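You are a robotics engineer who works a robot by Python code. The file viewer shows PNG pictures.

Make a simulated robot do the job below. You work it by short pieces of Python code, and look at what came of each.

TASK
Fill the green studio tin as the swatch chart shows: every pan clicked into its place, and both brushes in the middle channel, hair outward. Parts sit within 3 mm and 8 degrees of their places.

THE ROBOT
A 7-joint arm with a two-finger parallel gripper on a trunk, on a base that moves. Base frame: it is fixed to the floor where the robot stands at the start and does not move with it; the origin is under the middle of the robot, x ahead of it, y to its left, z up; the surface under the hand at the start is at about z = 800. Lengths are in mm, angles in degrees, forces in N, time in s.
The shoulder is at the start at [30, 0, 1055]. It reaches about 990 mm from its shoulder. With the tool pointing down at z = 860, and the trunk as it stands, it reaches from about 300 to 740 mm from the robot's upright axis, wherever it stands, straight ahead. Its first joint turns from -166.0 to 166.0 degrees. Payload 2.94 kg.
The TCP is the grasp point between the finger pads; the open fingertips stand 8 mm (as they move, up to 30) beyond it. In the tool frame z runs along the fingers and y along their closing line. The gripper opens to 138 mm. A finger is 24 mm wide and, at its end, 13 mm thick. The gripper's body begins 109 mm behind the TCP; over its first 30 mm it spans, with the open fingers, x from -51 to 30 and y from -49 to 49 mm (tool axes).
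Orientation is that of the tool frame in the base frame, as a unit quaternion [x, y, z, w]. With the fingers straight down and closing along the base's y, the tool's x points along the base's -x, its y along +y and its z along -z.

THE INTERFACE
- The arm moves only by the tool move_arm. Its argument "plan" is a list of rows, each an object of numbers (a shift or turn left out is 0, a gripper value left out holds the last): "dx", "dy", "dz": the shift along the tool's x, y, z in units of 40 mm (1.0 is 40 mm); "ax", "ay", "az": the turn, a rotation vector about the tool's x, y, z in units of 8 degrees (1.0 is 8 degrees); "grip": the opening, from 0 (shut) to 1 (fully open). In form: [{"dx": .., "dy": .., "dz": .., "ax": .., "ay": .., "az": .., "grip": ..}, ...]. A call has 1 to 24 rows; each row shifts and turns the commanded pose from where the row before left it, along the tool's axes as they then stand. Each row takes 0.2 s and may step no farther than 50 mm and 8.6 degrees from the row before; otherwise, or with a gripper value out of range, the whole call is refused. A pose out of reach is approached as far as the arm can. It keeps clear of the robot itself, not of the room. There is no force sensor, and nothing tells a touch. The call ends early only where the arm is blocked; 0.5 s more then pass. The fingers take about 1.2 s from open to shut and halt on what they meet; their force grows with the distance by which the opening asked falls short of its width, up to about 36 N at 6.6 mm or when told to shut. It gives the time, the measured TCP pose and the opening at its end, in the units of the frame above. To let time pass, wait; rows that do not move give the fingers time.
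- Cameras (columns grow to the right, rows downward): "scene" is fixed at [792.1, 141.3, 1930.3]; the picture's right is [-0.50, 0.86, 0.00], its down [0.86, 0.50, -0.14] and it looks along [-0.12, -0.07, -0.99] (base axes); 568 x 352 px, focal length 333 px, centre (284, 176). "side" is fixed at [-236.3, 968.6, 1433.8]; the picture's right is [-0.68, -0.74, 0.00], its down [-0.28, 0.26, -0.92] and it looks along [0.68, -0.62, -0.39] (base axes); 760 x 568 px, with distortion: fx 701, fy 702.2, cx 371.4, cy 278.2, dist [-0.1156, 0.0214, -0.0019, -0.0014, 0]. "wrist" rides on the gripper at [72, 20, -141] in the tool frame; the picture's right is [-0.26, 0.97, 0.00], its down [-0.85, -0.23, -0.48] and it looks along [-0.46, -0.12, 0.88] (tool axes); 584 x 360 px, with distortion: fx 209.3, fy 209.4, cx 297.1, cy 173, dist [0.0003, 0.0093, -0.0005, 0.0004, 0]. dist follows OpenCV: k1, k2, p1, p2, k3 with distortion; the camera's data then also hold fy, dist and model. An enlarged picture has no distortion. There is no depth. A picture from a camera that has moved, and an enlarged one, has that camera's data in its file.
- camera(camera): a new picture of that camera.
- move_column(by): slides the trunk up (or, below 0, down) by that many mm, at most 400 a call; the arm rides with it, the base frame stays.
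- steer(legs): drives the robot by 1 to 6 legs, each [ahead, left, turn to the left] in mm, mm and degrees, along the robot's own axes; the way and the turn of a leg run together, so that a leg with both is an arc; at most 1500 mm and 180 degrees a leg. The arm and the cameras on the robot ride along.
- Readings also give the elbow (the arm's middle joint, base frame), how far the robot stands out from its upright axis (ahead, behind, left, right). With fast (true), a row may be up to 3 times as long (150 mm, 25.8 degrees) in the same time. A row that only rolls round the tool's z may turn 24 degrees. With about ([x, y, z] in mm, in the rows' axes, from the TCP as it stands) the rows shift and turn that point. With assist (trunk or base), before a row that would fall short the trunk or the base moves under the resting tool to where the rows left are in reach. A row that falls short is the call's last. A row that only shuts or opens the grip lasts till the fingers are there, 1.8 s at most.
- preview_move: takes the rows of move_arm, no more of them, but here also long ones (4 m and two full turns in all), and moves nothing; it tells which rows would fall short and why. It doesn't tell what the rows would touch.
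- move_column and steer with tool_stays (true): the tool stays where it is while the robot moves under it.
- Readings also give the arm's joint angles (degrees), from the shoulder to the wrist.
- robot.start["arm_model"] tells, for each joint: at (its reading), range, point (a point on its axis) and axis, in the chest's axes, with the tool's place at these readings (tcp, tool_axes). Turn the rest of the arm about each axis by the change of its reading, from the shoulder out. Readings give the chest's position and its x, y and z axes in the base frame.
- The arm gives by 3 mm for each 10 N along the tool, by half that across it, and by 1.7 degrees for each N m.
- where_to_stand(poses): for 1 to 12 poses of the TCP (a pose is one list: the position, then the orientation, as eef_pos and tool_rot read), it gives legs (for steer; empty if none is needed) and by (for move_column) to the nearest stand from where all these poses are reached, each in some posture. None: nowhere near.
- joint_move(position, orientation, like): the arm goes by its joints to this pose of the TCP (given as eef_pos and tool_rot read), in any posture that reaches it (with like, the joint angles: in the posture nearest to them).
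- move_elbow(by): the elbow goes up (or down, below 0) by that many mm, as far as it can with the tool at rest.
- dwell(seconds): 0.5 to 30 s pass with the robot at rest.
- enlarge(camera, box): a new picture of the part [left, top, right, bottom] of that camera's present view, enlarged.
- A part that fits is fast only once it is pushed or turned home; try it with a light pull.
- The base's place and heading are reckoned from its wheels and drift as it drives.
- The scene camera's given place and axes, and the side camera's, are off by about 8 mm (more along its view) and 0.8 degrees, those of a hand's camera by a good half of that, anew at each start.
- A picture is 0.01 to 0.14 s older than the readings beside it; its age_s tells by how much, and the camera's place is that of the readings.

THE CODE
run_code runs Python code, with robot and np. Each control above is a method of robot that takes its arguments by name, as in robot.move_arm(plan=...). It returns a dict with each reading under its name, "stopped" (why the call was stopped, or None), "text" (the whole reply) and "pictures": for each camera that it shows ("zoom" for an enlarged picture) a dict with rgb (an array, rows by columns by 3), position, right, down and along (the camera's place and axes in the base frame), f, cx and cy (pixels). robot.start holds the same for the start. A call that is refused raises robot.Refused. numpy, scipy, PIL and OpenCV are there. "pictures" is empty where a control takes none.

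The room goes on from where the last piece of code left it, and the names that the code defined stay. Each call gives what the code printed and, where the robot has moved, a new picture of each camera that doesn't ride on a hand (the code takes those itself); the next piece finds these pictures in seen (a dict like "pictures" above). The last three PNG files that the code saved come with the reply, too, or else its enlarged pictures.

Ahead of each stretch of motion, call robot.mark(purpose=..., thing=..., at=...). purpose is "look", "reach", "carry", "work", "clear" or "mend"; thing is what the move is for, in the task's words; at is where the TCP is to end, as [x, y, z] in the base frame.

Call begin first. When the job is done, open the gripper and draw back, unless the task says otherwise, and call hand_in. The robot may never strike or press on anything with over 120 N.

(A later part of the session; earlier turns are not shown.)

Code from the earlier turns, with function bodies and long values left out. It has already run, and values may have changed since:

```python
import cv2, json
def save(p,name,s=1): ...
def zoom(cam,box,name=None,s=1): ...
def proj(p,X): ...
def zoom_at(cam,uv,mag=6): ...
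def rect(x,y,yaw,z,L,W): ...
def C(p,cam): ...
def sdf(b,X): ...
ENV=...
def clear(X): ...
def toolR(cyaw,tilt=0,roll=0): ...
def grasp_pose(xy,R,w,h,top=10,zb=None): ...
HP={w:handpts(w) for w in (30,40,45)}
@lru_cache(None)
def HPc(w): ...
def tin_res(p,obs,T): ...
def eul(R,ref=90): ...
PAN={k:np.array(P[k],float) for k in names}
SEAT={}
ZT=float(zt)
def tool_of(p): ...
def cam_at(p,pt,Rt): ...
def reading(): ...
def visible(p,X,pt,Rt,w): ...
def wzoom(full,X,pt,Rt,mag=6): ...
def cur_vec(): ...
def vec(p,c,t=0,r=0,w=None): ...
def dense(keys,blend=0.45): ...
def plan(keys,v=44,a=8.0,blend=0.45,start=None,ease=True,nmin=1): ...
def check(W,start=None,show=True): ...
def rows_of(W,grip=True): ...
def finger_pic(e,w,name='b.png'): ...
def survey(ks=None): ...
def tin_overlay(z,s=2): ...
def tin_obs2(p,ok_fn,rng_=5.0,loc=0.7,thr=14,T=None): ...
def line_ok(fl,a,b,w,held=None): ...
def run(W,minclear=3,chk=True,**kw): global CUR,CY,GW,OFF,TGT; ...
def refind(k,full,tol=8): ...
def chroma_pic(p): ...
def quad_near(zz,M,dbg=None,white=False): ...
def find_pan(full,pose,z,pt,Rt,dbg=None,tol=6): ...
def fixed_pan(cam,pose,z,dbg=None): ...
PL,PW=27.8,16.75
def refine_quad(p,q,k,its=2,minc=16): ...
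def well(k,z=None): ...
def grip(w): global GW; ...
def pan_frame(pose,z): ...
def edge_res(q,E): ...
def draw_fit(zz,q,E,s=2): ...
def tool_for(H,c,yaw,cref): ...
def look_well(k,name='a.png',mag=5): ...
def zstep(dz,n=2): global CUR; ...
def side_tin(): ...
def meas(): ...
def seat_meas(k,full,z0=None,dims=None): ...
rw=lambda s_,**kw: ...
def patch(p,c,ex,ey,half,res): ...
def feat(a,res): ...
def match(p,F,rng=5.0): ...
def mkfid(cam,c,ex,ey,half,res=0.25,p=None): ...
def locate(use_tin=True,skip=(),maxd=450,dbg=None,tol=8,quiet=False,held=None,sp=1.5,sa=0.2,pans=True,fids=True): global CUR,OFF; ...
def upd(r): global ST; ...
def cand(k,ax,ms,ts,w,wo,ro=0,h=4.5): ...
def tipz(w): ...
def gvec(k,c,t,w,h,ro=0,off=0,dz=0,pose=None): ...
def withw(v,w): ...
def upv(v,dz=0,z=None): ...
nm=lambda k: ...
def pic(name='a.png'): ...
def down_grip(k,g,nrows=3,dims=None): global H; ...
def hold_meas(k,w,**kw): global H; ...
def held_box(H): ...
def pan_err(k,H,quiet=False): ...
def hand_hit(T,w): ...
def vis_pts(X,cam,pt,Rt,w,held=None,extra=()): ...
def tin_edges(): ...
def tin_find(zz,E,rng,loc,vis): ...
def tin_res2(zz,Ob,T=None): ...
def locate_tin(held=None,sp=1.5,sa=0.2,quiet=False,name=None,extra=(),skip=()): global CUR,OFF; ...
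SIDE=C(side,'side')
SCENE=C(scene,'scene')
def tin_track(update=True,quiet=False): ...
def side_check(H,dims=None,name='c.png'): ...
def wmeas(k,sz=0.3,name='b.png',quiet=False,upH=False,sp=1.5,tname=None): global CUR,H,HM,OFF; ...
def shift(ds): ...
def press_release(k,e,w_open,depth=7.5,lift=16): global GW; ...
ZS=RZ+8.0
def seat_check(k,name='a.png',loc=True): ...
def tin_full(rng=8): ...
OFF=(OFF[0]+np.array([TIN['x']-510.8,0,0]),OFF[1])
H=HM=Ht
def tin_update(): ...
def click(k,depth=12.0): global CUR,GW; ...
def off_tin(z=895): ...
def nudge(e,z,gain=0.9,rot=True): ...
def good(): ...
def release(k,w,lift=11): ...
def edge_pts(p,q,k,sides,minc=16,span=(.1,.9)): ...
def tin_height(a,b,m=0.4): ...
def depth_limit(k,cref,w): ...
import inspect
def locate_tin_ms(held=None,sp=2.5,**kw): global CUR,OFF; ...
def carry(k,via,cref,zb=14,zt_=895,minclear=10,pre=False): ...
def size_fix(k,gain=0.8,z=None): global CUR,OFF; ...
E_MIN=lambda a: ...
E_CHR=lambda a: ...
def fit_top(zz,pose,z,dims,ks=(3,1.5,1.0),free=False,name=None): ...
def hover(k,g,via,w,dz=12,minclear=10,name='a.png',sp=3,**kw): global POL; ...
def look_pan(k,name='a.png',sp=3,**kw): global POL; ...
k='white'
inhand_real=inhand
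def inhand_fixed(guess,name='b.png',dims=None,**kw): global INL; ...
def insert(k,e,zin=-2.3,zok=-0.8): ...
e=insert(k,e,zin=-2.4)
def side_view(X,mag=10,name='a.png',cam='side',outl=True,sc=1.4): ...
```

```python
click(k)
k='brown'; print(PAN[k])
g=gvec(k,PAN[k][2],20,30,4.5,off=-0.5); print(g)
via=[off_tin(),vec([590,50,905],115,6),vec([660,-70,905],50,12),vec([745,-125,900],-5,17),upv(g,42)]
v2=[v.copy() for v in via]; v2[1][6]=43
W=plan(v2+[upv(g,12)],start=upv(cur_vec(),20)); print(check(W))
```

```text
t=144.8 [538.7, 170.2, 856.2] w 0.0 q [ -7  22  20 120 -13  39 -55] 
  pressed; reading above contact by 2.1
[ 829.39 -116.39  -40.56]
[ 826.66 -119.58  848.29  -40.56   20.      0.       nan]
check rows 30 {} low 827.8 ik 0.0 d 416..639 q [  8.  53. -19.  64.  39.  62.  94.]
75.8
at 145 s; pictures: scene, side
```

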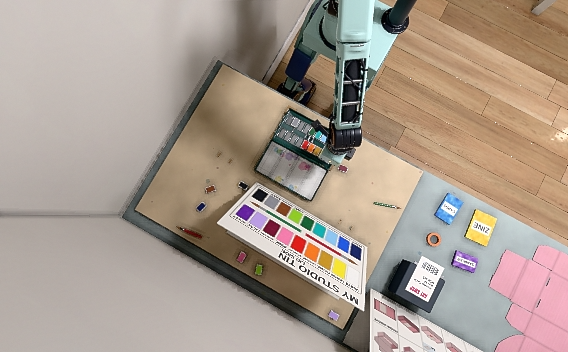

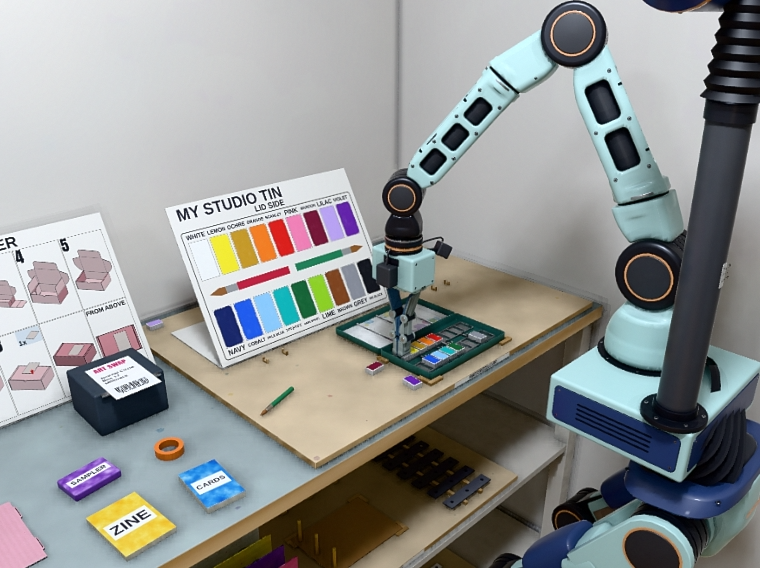

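```python
hover(k,g,via,43); print(PAN[k])
```

```text
check rows 32 {} low 819.5 ik 0.0 d 412..639 q [  8.  53. -19.  64.  39.  62.  94.]
t=148.6 [636.3, -21.4, 903.8] w 43.4 q [ 1 31 -4 95  3 65  7] 
t=152.2 [830.0, -115.4, 856.8] w 43.4 q [  8  54 -19  64  39  62  94] 
  reading-target [ 5.82  2.51  4.23  0.34  0.08 -0.23]
  located [ 831.07 -119.56  855.14] [-40.42  20.05   0.25] shift [ 4.41  0.02 -5.14] sd [0.2  0.18 0.45] ['black', 'brown', 'navy'] fid 0 tin [] rms 0.95
brown seen [ 829.25 -116.39  -40.78   27.93   16.86] diff [-0.14 -0.   -0.22]
[ 829.25 -116.39  -40.78]
at 152 s; pictures: scene, side, a.png
```

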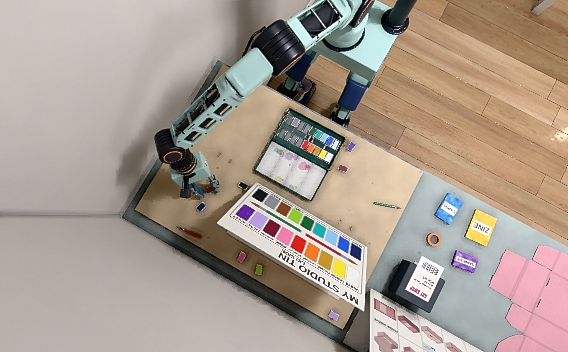

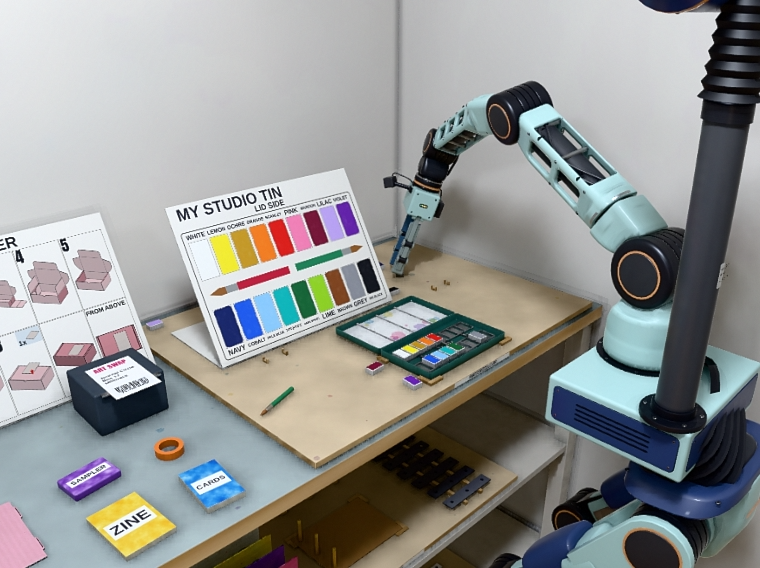

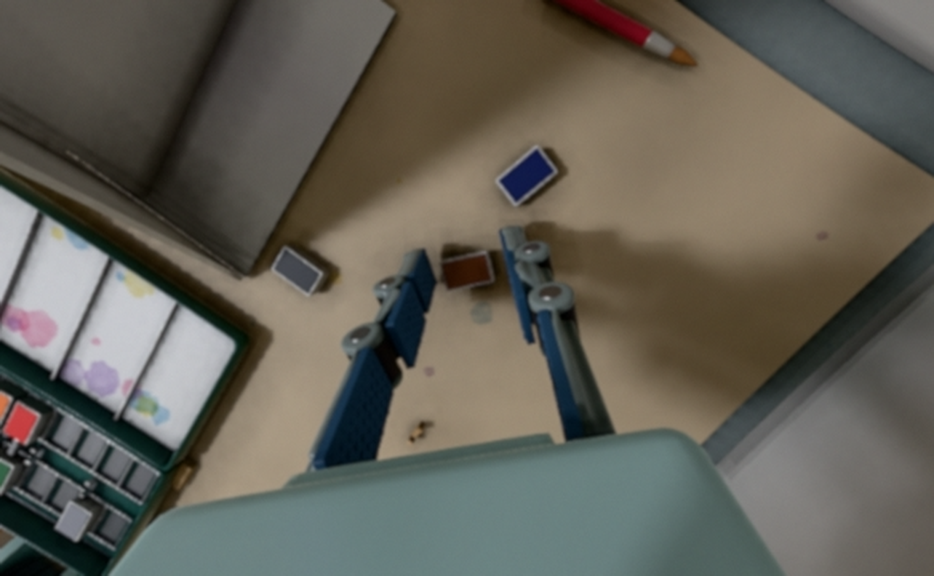

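```python
full=cam_at(reading()[0],*CUR); V_BROWN=full
for kk in ('navy','black'):
    n_=refind(kk,full)
    if n_ is not None: PAN[kk]=n_
print({k_:v for k_,v in ENV.items()} if False else list(ENV))
zz=cam_at(zoom('wrist',[0,0,300,200]),*CUR); ZB_BROWN=zz
im=cv2.resize(np.clip(zz['rgb']*1.5,0,255).astype(np.uint8),None,fx=2,fy=2,interpolation=cv2.INTER_CUBIC)
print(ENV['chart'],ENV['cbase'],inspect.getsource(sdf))
save(im,'a.png')
zz2=cam_at(zoom('wrist',[310,0,470,70]),*CUR); ZR_BROWN=zz2; save(zz2,'c.png',2)
g=gvec(k,PAN[k][2],20,30,4.5,off=-0.5); down_grip(k,g); H=hold_meas(k,30,use_tin=False); dl=depth_limit(k,1,30)
```

```text
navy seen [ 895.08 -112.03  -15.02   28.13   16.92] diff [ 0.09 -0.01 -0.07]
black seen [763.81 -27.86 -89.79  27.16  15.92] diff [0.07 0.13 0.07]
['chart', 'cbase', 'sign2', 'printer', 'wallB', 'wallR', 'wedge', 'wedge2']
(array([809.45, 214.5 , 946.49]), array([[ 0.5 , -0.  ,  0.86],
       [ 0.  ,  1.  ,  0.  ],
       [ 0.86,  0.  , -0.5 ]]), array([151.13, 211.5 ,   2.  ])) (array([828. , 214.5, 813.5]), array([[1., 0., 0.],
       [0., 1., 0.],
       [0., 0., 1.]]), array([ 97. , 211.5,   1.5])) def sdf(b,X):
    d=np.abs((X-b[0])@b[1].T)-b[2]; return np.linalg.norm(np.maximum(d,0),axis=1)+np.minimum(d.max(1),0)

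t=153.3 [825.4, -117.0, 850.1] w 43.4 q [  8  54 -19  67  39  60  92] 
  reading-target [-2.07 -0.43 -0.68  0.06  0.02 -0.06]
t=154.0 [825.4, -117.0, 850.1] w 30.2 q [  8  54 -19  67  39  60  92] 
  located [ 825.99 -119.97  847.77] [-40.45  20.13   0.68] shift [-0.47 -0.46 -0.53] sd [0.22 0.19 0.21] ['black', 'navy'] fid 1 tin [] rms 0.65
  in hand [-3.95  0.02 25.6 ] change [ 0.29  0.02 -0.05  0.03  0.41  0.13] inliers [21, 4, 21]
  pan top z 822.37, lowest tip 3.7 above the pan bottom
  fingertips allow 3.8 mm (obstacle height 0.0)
at 154 s; pictures: scene, side, a.png, c.png, b.png
```

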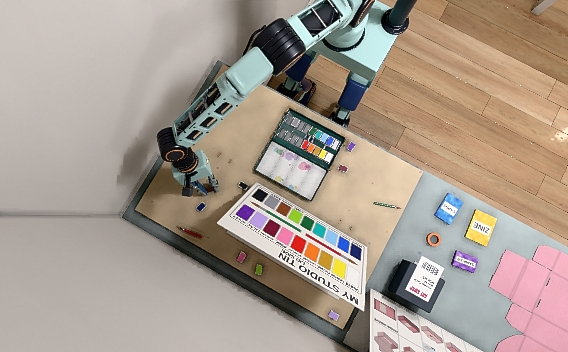

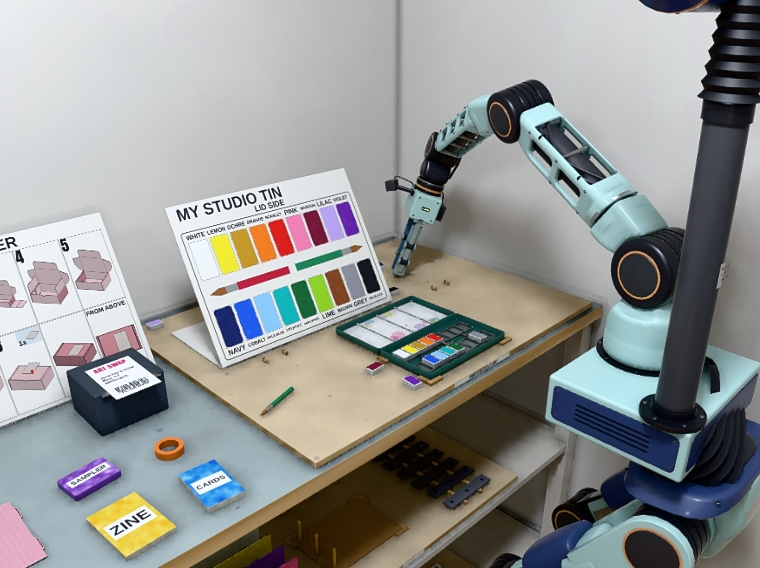

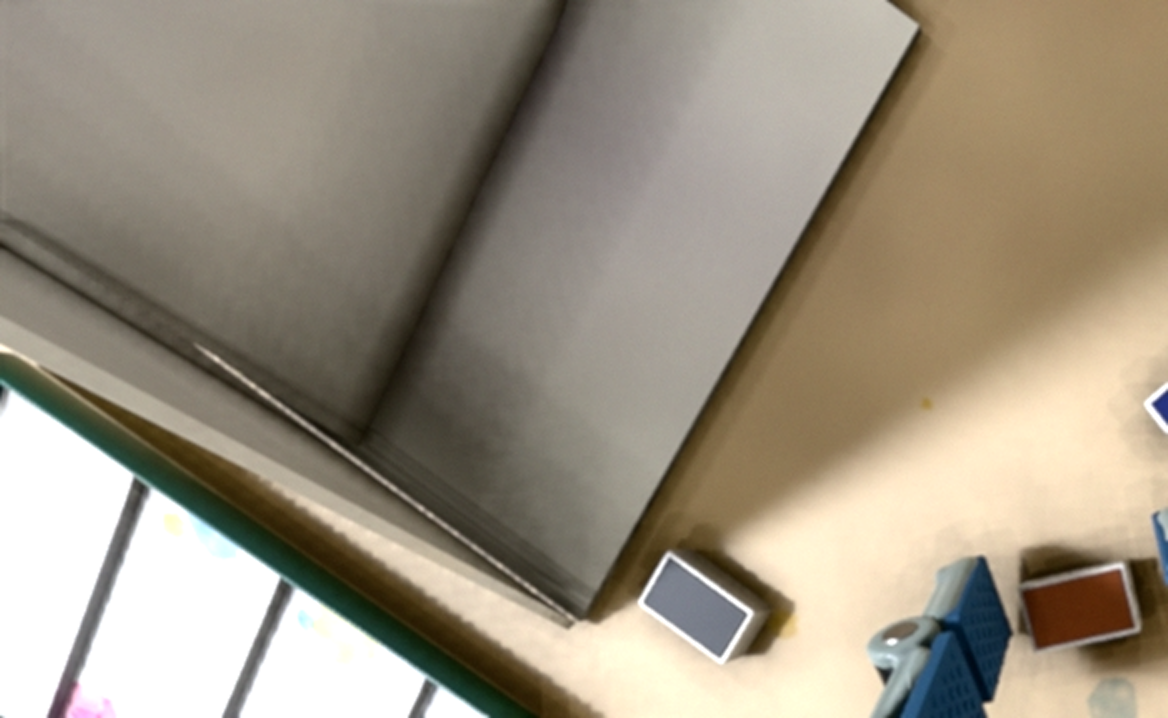

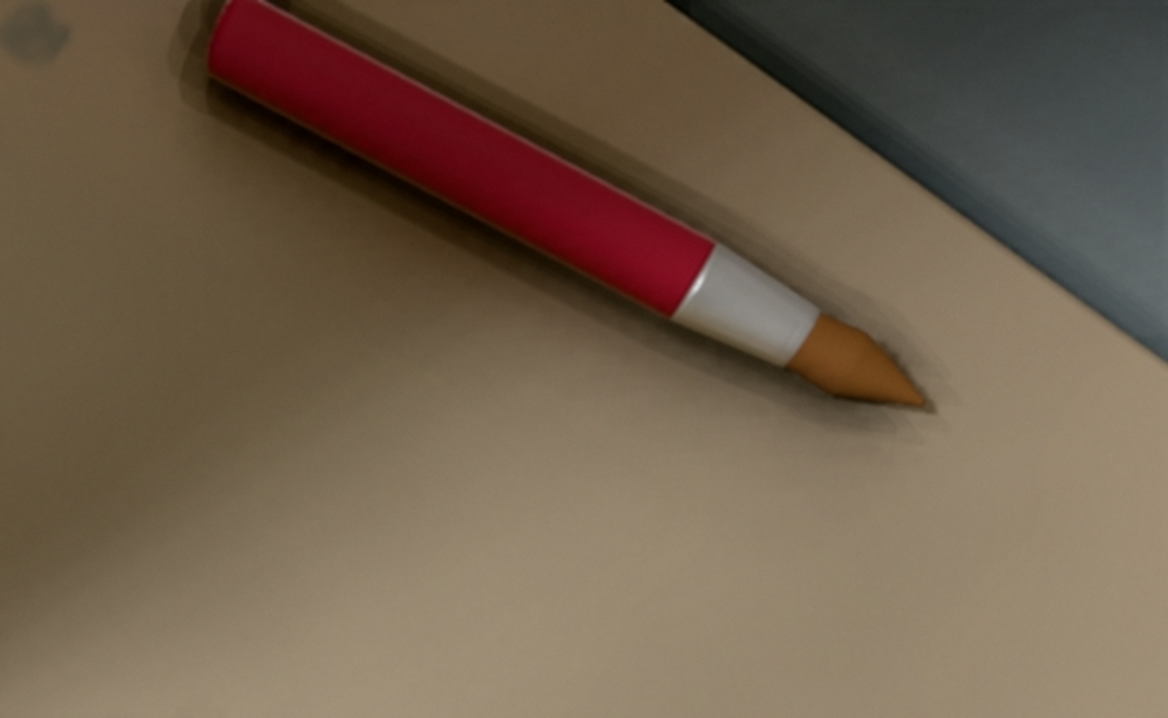

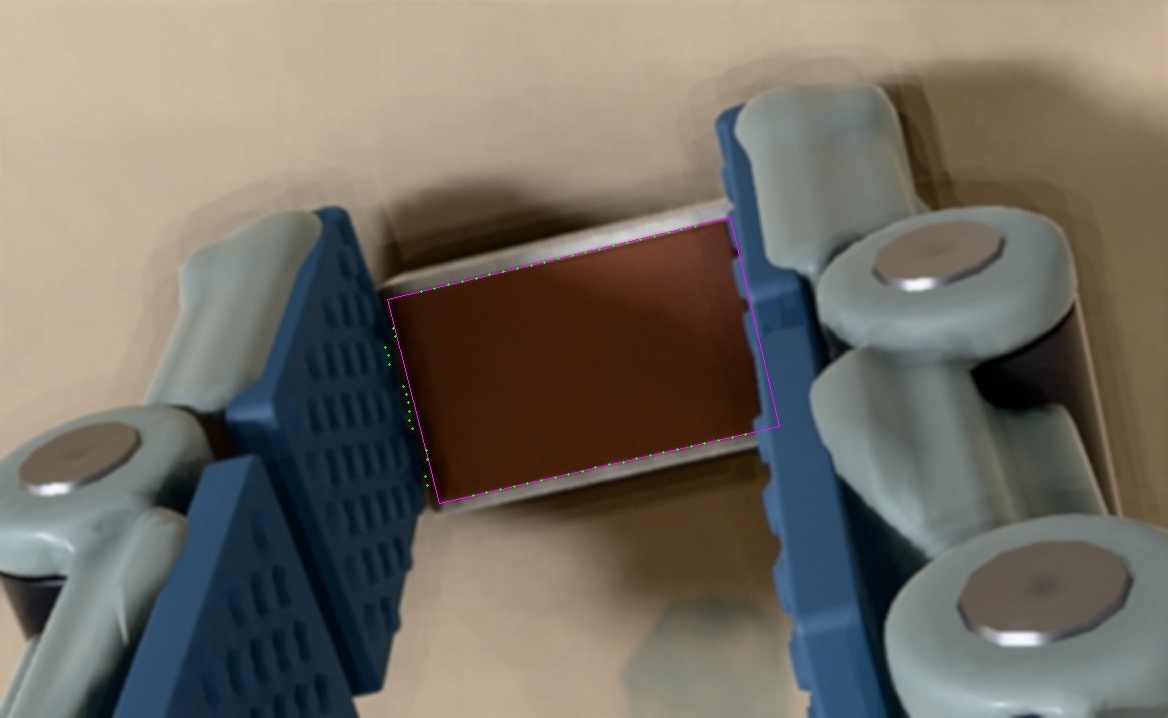

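```python
def good(): assert sorted(INL)[1]>=12 and np.linalg.norm(HM[0]-H[0])<0.8,'the pan has shifted in the hand or is not seen'
e=carry(k,[upv(cur_vec(),32),vec([660,-70,900],-20,20)],1)
```

```text
check rows 11 {} low 828.6 ik 0.0 d 340..632 q [  0.  11. -11. 134.  32.  44.  53.]
t=156.6 [489.2, 30.9, 871.5] w 30.2 q [  1  12 -11 134  31  44  53] 
  reading-target [ 1.55 -2.19 -0.84 -0.24 -0.02  0.12]
  starts [(274, [0.0, 0.0, 0.0]), (274, [-0.0, 0.0, -0.0]), (273, [0.0, 0.1, 0.1]), (271, [-0.0, 0.0, 0.0])]
  vs dead reckoning [-2.23 -2.03 -0.  ]
  in hand [-3.95  0.1  25.58] change [-0.    0.08 -0.02 -0.    0.13  0.04] inliers [21, 3, 21]
  located [487.5   29.54 869.09] [ 0.95 20.04  0.43] shift [0.03 0.   0.02] sd [0.22 0.16 0.25] seated 8 edges x/y 117 57 mad 0.11
  >> brown bottom rel. well [-2.22 -2.09 14.02 -0.2   0.3   0.06]
at 157 s; pictures: scene, side, b.png
```

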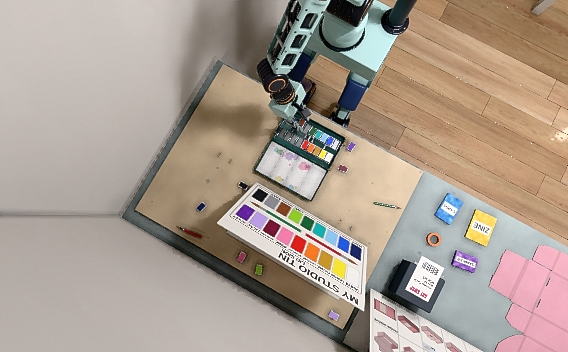

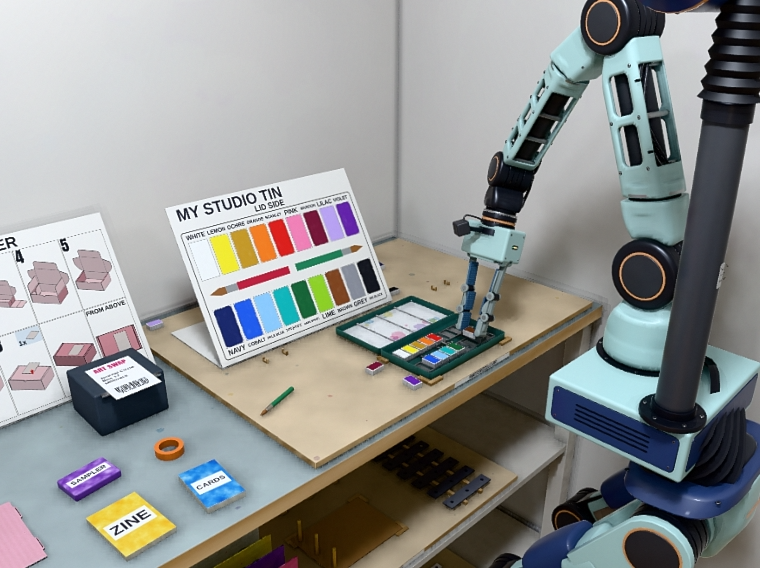

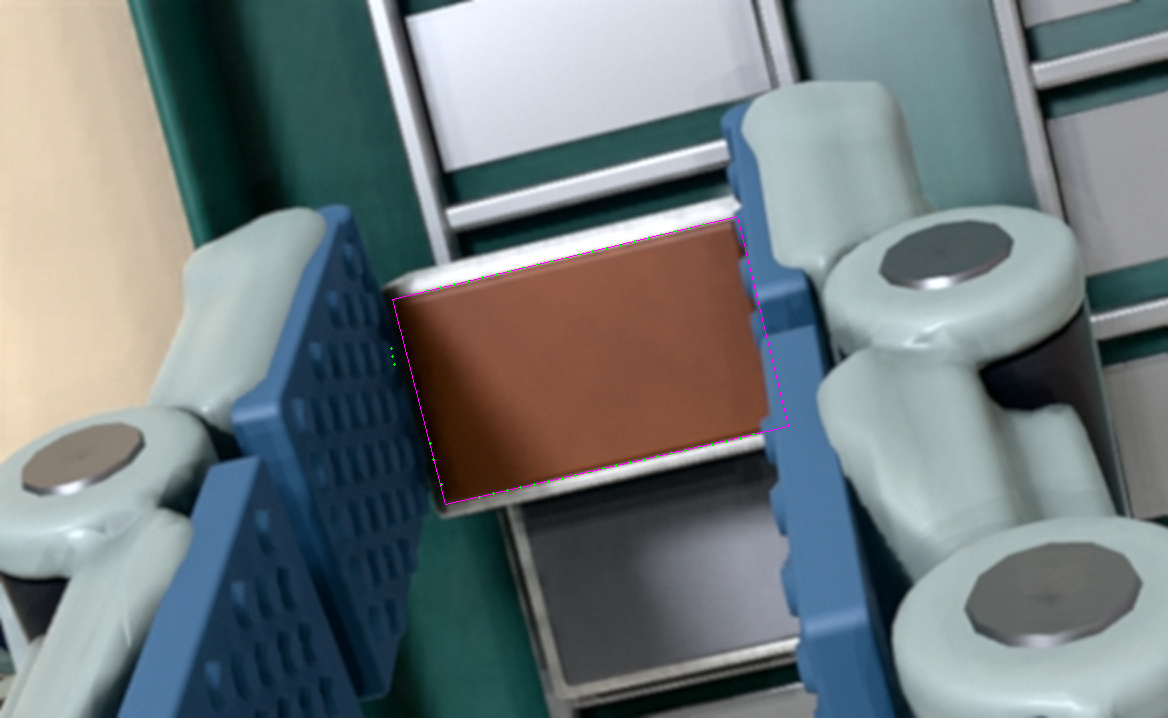

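```python
dl=depth_limit(k,1,30); e=insert(k,e,zin=max(-2.3,-dl+0.1)); print(e)
if e[2]<-0.8 and np.abs(e[:2]).max()<0.7:
    release(k,35,lift=11); click(k)
```

```text
fingertips allow 3.8 mm (obstacle height 0.0)
t=157.6 [489.4, 34.3, 860.7] w 30.2 q [  1  14 -10 134  33  42  52] 
  reading-target [-0.29  1.42  1.39  0.01 -0.07 -0.  ]
  in hand [-3.92  0.07 25.56] change [ 0.03 -0.03 -0.02  0.01  0.04  0.01] inliers [21, 1, 21]
  >> brown bottom rel. well [ 0.3   1.79  2.49 -0.21  0.34  0.12]
t=158.2 [490.2, 33.9, 859.8] w 30.2 q [  1  14 -10 134  33  42  51] 
  reading-target [-0.18  1.71 -0.78 -0.02  0.06 -0.13]
  in hand [-3.93  0.08 25.58] change [ 0.02 -0.01 -0.01  0.01  0.04  0.01] inliers [21, 1, 21]
  >> brown bottom rel. well [ 0.19  0.12  1.55 -0.26  0.38  0.14]
t=158.9 [491.2, 34.3, 858.0] w 30.2 q [  1  14 -10 135  34  41  51] 
  reading-target [ 0.52  1.43  2.16  0.06  0.07 -0.21]
  in hand [-3.93  0.09 25.59] change [ 0.02 -0.    0.01  0.    0.04  0.01] inliers [21, 3, 21]
  >> brown bottom rel. well [-0.45  0.93  0.17 -0.25  0.34  0.14]
t=159.6 [490.4, 33.6, 853.6] w 30.2 q [  1  15 -10 135  34  41  50] 
  >> brown bottom rel. well [ 0.3  -0.5  -3.02 -0.24  0.58  0.16]
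[ 0.3  -0.5  -3.02 -0.24  0.58  0.16]
t=160.2 [490.3, 33.6, 853.6] w 34.6 q [  1  15 -10 135  34  41  50] 
t=160.9 [489.7, 32.9, 865.5] w 34.6 q [  1  13 -10 134  32  43  52] 
  located [489.36  29.52 863.96] [ 0.87 19.85  0.56] shift [-0.17 -0.13  1.75] sd [0.17 0.16 0.25] seated 8 edges x/y 114 54 mad 0.10
  SEAT brown [('wrist', array([ 0.47, -0.39, -0.4 ])), ('side', array([ 0.05,  0.19, -0.47])), ('scene', array([ 0.36, -0.12, -0.23]))]
t=162.2 [490.5, 39.4, 858.3] w 0.0 q [  0  14 -10 135  34  41  51] 
  pressed; reading above contact by 0.2
at 162 s; pictures: scene, side, b.png, a.png
```

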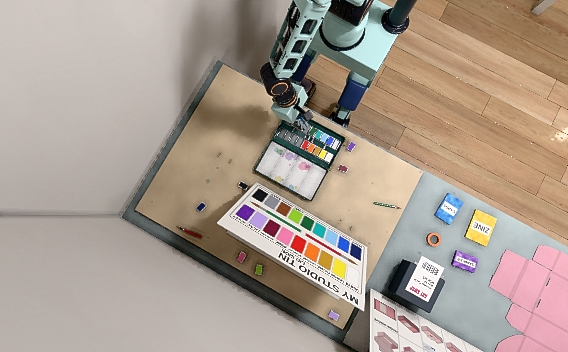

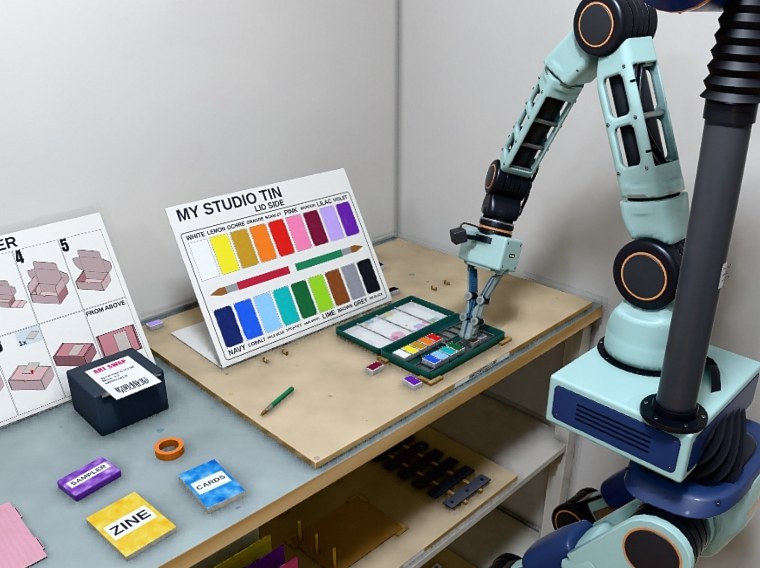

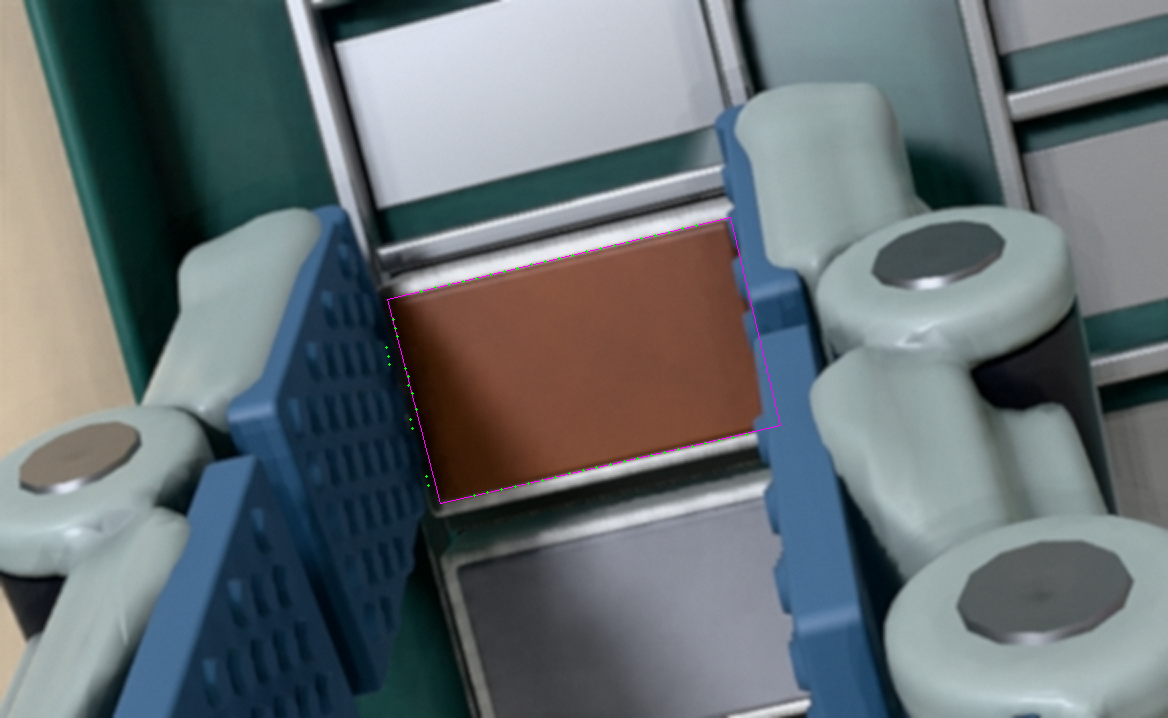

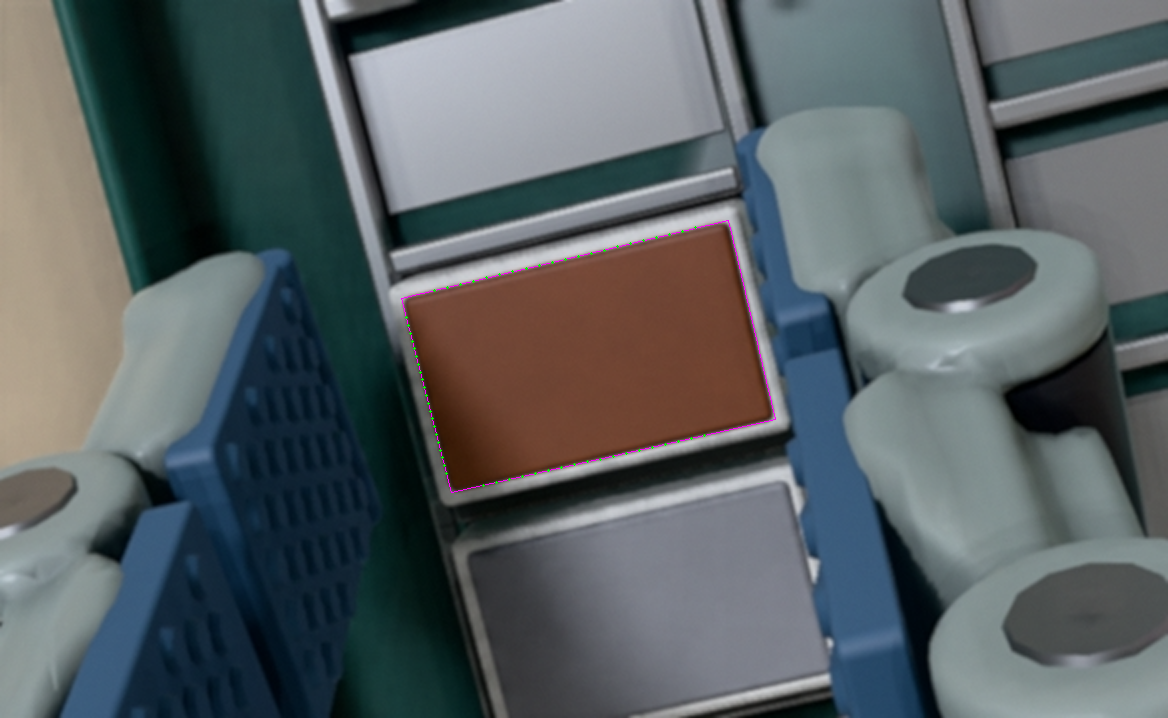

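```python
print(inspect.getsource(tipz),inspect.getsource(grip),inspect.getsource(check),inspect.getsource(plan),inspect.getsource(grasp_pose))
print([(w,round(float(tipz(w)),1)) for w in (0,10,20,30,43,60,80,100,110,120,138)])
k='navy'; u=np.array([np.cos(np.radians(PAN[k][2])),np.sin(np.radians(PAN[k][2])),0])
for s in (20,25,30,35):
    g=gvec(k,PAN[k][2],0,30,5.0,off=3.5); g[:3]-=s*u; g[2]-=tipz(30)-tipz(2*s+42)
    R=toolR(*g[3:6]); print(s,g,np.linalg.norm(g[:3]-272*R[:,2]-[170,0,1055]),np.linalg.norm(g[:3]+[0,0,45]-272*R[:,2]-[170,0,1055]))
```

```text
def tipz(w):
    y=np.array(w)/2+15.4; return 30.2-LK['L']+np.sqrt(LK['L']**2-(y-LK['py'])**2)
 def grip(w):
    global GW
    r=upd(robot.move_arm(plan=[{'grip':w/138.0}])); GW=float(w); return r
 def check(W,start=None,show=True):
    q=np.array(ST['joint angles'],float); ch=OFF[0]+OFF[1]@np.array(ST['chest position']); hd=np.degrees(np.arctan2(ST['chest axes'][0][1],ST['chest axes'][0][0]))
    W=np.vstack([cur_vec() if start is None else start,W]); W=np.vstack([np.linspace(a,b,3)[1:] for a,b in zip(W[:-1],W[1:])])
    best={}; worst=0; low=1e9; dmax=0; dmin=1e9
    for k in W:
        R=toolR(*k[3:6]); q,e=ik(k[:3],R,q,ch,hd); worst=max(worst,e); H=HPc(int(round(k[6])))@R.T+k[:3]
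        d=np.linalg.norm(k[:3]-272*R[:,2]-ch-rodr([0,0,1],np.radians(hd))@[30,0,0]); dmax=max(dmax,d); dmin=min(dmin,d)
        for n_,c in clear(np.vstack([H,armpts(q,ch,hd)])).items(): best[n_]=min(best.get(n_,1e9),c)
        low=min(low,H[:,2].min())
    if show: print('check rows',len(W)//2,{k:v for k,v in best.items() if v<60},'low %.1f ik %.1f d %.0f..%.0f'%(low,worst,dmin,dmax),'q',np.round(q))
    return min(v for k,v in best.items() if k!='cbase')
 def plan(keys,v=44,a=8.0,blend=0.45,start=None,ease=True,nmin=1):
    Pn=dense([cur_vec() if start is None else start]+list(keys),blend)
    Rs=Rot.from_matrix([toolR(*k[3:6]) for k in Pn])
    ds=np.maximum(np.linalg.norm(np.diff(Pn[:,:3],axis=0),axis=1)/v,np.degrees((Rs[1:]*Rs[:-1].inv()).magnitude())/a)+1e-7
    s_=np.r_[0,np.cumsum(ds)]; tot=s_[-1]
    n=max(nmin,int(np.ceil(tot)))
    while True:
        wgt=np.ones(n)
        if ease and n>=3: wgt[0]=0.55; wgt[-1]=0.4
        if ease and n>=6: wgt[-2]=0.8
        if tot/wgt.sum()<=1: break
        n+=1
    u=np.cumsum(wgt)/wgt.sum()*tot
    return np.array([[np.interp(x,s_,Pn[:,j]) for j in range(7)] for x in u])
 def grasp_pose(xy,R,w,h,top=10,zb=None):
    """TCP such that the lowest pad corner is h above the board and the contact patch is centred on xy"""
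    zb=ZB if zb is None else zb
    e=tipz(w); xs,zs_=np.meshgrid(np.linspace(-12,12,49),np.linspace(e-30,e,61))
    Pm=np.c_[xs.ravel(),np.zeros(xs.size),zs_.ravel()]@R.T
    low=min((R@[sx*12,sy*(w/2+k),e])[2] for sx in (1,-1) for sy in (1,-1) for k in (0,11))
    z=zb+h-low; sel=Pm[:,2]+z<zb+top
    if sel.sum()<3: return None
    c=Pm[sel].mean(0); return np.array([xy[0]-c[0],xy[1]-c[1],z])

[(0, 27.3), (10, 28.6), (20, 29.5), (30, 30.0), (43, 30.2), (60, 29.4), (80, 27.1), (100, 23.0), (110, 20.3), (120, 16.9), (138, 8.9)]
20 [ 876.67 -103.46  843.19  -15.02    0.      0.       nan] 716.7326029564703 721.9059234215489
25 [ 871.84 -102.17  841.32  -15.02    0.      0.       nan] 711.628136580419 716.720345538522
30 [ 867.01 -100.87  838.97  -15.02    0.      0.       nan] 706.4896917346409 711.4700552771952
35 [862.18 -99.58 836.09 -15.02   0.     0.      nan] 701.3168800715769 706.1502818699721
at 162 s; pictures: none, as the robot has not moved
```

```python
S_=35; W0=112
def navy_poses():
    u=np.array([np.cos(np.radians(PAN[k][2])),np.sin(np.radians(PAN[k][2])),0])
    g=gvec(k,PAN[k][2],0,30,5.0,off=3.5); g[:3]-=S_*u; g0=upv(g,-(tipz(30)-tipz(W0))+0.8); return g,g0,u
g,g0,u=navy_poses(); v1=upv(g0,38); v1[:3]-=28*u
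via=[off_tin(),vec([660,-65,900],-7,10),v1]
v2=[v.copy() for v in via]; v2[1][6]=W0
W=np.vstack([upv(cur_vec(),9),upv(cur_vec(),20),plan(v2+[upv(g0,16)],start=upv(cur_vec(),20))]); c=check(W)
t=robot.preview_move(plan=rows_of(W))['text']; print(t)
if 'every row' in t and c>15: hover(k,g0,via,W0,dz=16); print(PAN[k])
```

```text
check rows 13 {'chart': -0.7} low 819.3 ik 0.0 d 337..708 q [  4.  72. -20.  25.  19.  84.  93.]
every row is in reach
at 162 s; pictures: scene, side
```

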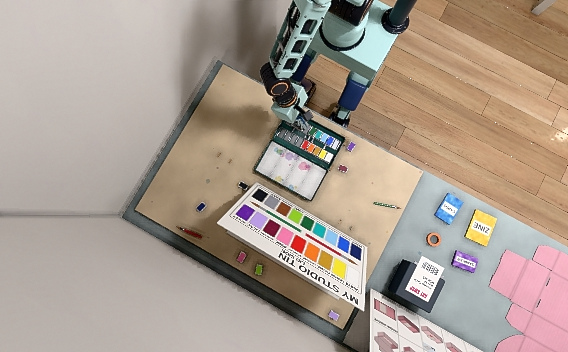

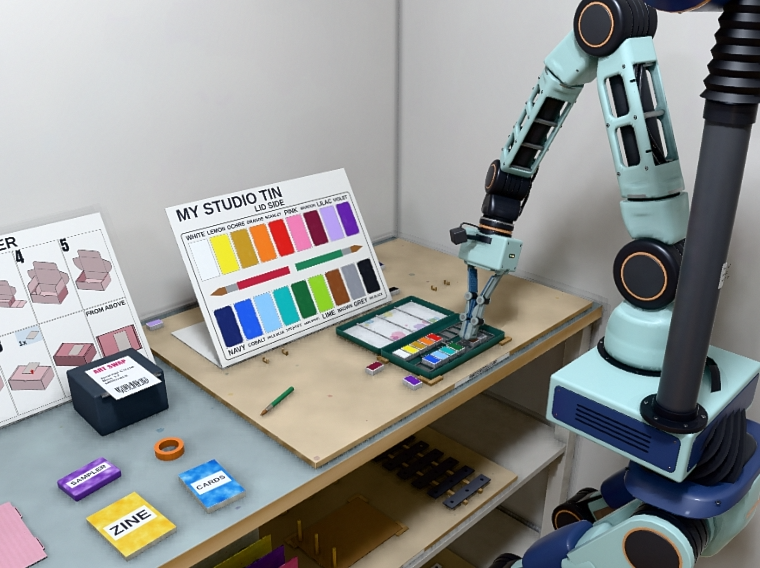

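```python
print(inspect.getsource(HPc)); 
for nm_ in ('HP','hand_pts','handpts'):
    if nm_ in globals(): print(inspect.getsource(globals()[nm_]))
def clr(v,w=None):
    R=toolR(*v[3:6]); P=HPc(int(round(v[6] if w is None else w)))@R.T+v[:3]
    return {k_:round(float(c_),1) for k_,c_ in clear(P).items() if c_<70}
print(clr(g0,W0),clr(upv(g0,16),W0),clr(v1,W0),clr(g,30))
for w_ in W: print(np.round(w_),clr(w_))
```

```text
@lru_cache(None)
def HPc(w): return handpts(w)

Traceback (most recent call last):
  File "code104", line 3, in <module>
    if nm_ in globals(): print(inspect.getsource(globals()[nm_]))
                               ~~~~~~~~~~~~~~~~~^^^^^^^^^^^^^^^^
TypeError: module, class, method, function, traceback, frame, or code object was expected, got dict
at 162 s; pictures: none, as the robot has not moved
```

```python
print(HP)
def clr(v,w=None):
    R=toolR(*v[3:6]); P=HPc(int(round(v[6] if w is None else w)))@R.T+v[:3]
    return {k_:round(float(c_),1) for k_,c_ in clear(P).items() if c_<70}
print(clr(g0,W0),clr(upv(g0,16),W0),clr(v1,W0),clr(g,30))
for w_ in W: print(np.round(w_),clr(w_))
print(OFF[0]+OFF[1]@np.array(ST['chest position']),ST['chest position'])
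```

```text
{30: array([[ -12.  ,   15.  ,   -2.5 ],
       [ -12.  ,   15.  ,    2.83],
       [ -12.  ,   15.  ,    8.17],
       ...,
       [   4.08,  -18.56, -245.  ],
       [   0.  ,    0.  , -200.  ],
       [   0.  ,    0.  , -245.  ]], shape=(2412, 3)), 40: array([[ -12.  ,   20.  ,   -3.33],
       [ -12.  ,   20.  ,    2.  ],
       [ -12.  ,   20.  ,    7.33],
       ...,
       [   4.08,  -18.56, -245.  ],
       [   0.  ,    0.  , -200.  ],
       [   0.  ,    0.  , -245.  ]], shape=(2392, 3)), 45: array([[ -12.  ,   22.5 ,   -3.75],
       [ -12.  ,   22.5 ,    1.58],
       [ -12.  ,   22.5 ,    6.92],
       ...,
       [   4.08,  -18.56, -245.  ],
       [   0.  ,    0.  , -200.  ],
       [   0.  ,    0.  , -245.  ]], shape=(2392, 3)), 42: array([[ -12.  ,   21.  ,   -3.5 ],
       [ -12.  ,   21.  ,    1.83],
       [ -12.  ,   21.  ,    7.17],
       ...,
       [   4.08,  -18.56, -245.  ],
       [   0.  ,    0.  , -200.  ],
       [   0.  ,    0.  , -245.  ]], shape=(2392, 3)), 34: array([[ -12.  ,   17.  ,   -2.6 ],
       [ -12.  ,   17.  ,    2.73],
       [ -12.  ,   17.  ,    8.07],
       ...,
       [   4.08,  -18.56, -245.  ],
       [   0.  ,    0.  , -200.  ],
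       [   0.  ,    0.  , -245.  ]], shape=(2412, 3)), 38: array([[ -12.  ,   19.  ,   -2.55],
       [ -12.  ,   19.  ,    2.78],
       [ -12.  ,   19.  ,    8.11],
       ...,
       [   4.08,  -18.56, -245.  ],
       [   0.  ,    0.  , -200.  ],
       [   0.  ,    0.  , -245.  ]], shape=(2412, 3))}
{'chart': 37.4} {'chart': 29.5} {'chart': -1.6} {'chart': 32.7}
[490.  37. 854.   1.  20.   1.   0.] {}
[490.  37. 865.   1.  20.   1.   0.] {}
[496.  33. 886.   1.  19.   1.   4.] {}
[532.  12. 895.  -1.  17.   0.  28.] {}
[570. -11. 897.  -3.  15.   0.  53.] {}
[608. -33. 898.  -5.  13.   0.  76.] {}
[647. -51. 897.  -6.  11.   0.  95.] {'chart': 66.3}
[689. -66. 895.  -8.   8.   0. 107.] {'chart': 64.2}
[731. -76. 890. -10.   6.   0. 112.] {'chart': 58.4}
[774. -83. 884. -12.   4.   0. 112.] {'chart': 13.4}
[816. -90. 875. -14.   1.   0. 112.] {'chart': -0.7}
[849. -96. 864. -15.   0.   0. 112.] {'chart': 12.2}
[ 862. -100.  853.  -15.    0.    0.  112.] {'chart': 29.5}
[ 135.02   -0.87 1051.83] [139.6, 1.2, 1054.7]
at 162 s; pictures: none, as the robot has not moved
```

```python
v1=upv(g0,34); v1[:3]+=[-14,-26,0]
via=[off_tin(),vec([680,-110,898],-8,10),vec([790,-135,885],-13,3),v1]
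v2=[v.copy() for v in via]; v2[1][6]=W0
W=np.vstack([upv(cur_vec(),9),upv(cur_vec(),20),plan(v2+[upv(g0,16)],start=upv(cur_vec(),20))]); c=check(W)
t=robot.preview_move(plan=rows_of(W))['text']; print(t)
if 'every row' in t and c>15: hover(k,g0,via,W0,dz=16); print(PAN[k])
```

```text
check rows 14 {'chart': 25.3} low 819.3 ik 0.0 d 337..708 q [  4.  72. -21.  25.  20.  84.  93.]
every row is in reach
check rows 14 {'chart': 25.3} low 819.3 ik 0.0 d 337..708 q [  4.  72. -21.  25.  20.  84.  93.]
t=165.5 [862.6, -94.8, 854.0] w 112.3 q [  3  71 -22  28  21  83  92] 
  reading-target [ 0.46  2.23  0.53  0.27 -0.    0.14]
  located [864.83 -96.12 853.33] [-14.84  -0.17   0.17] shift [2.65 3.45 0.44] sd [0.26 0.19 0.29] ['black', 'navy'] fid 2 tin [] rms 0.76
navy seen [ 894.87 -111.96  -15.05   27.86   16.76] diff [-0.21  0.06 -0.03]
[ 894.87 -111.96  -15.05]
at 165 s; pictures: scene, side, a.png
```

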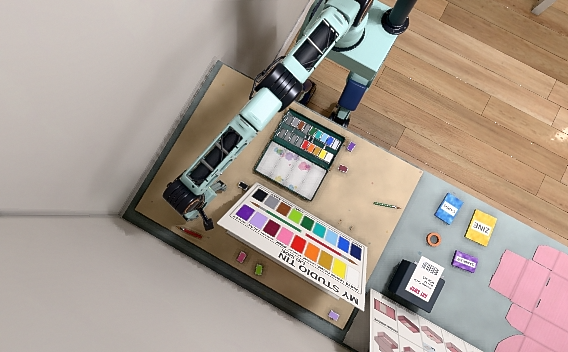

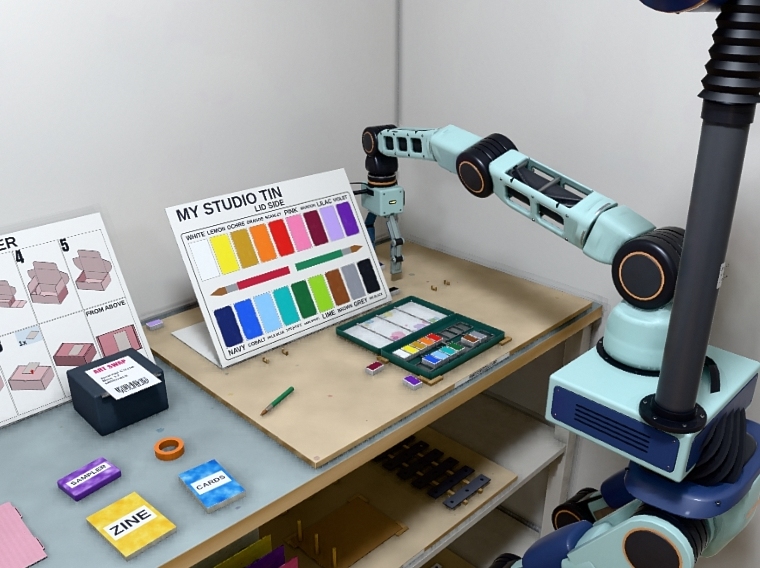

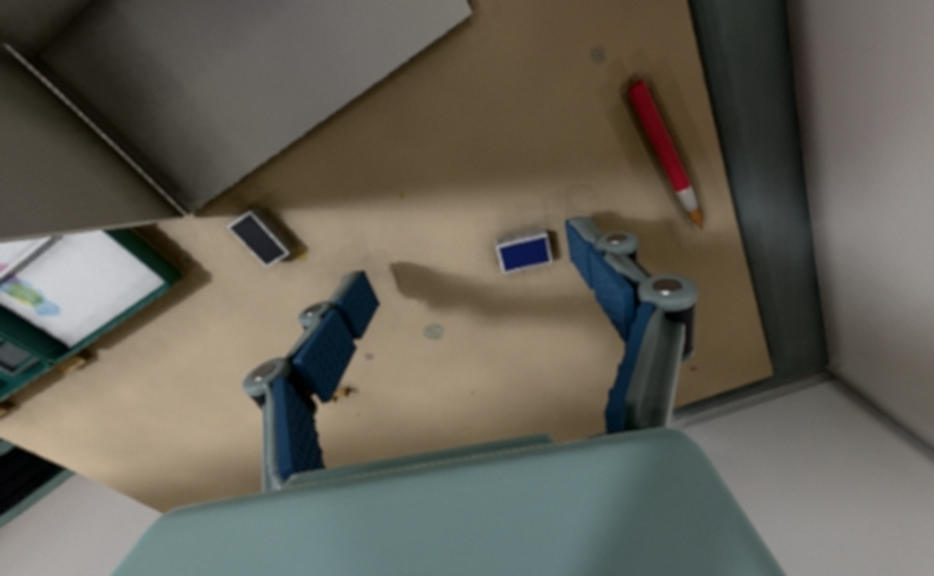

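```python
V_NAVY=cam_at(reading()[0],*CUR); CUR_NAVY=CUR
Z_NAVY=[cam_at(zoom('wrist',b),*CUR) for b in ([360,30,480,150],[400,0,584,300],[0,0,320,180])]
save(Z_NAVY[0],'a.png',1.8)
g,g0,u=navy_poses(); g0[6]=W0; c0=cur_vec(); g0[3:6]=c0[3:6]; g[3:6]=c0[3:6]
mid=upv(g0,0.45*(c0[2]-g0[2])); run(np.array([mid,upv(g0,0.12*(c0[2]-g0[2])),g0]),chk=False)
full=locate(use_tin=False,sp=2); print(cur_vec()-g0)
```

```text
t=166.3 [862.0, -97.9, 836.3] w 112.3 q [  2  71 -22  32  21  80  91] 
  reading-target [ 0.58  0.32 -1.31  0.01  0.17 -0.04]
  located [ 862.98 -100.12  834.77] [-14.74  -0.25   0.17] shift [ 1.01 -0.63 -2.12] sd [0.15 0.13 0.23] ['black', 'navy'] fid 2 tin [] rms 0.50
[ 1.01 -0.63 -2.12  0.09 -0.08 -0.    0.  ]
at 166 s; pictures: scene, side, a.png
```

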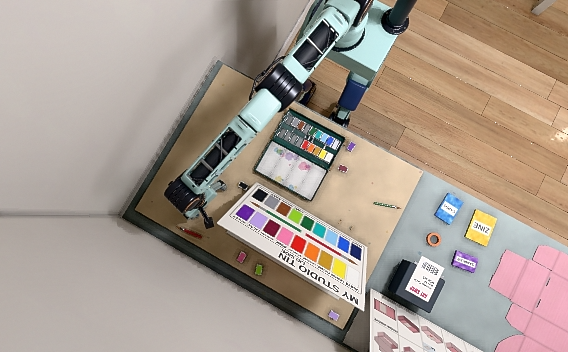

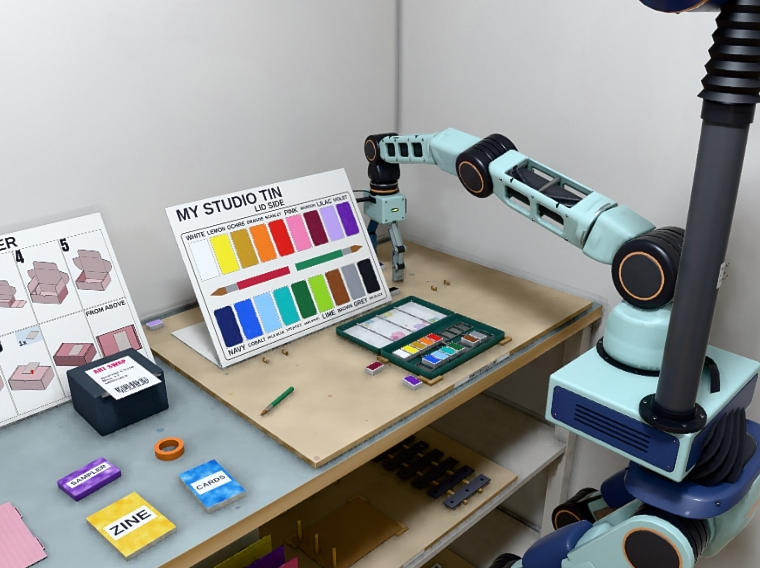

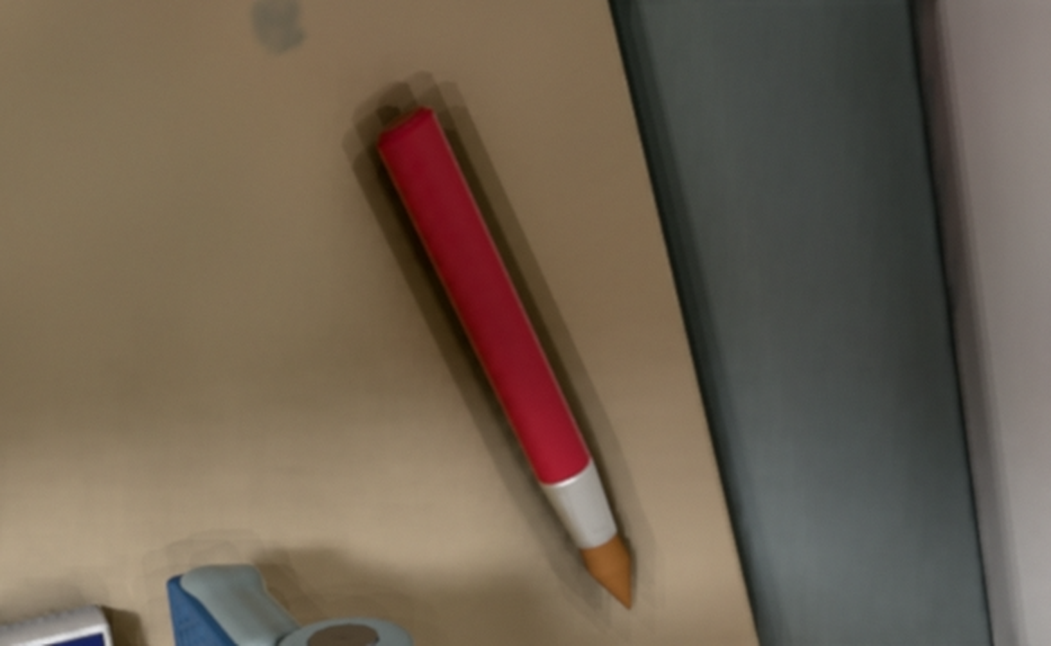

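```python
c0=cur_vec(); W=[]
for w_ in (101,89,76,63,50,38):
    v=c0.copy(); v[2]=g[2]-(tipz(30)-tipz(w_))+0.3; v[6]=w_; W.append(v)
run(np.array(W),chk=False); grip(0)
PAN[k]=np.r_[CUR[0][:2]-3.5*CUR[1][:2,0],PAN[k][2]]
H=hold_meas(k,30,use_tin=False); dl=depth_limit(k,1,30)
```

```text
t=168.3 [861.9, -96.4, 849.4] w 38.1 q [  3  71 -22  30  21  81  91] 
  reading-target [ 1.22 -0.8  -0.54  0.16  0.   -0.18]
t=169.0 [861.3, -98.2, 849.2] w 29.8 q [  3  70 -22  31  20  81  91] 
  located [ 862.63 -100.94  846.76] [-14.97  -0.35   0.26] shift [ 1.74  0.21 -0.98] sd [1.03 0.38 1.2 ] ['black'] fid 0 tin [] rms 0.85
  in hand [-2.35  0.05 24.4 ] change [ 0.13  0.05 -0.15 -0.02  0.25 -0.21] inliers [21, 17, 21]
  pan top z 822.37, lowest tip 5.0 above the pan bottom
  fingertips allow 5.1 mm (obstacle height 0.0)
at 169 s; pictures: scene, side, b.png
```

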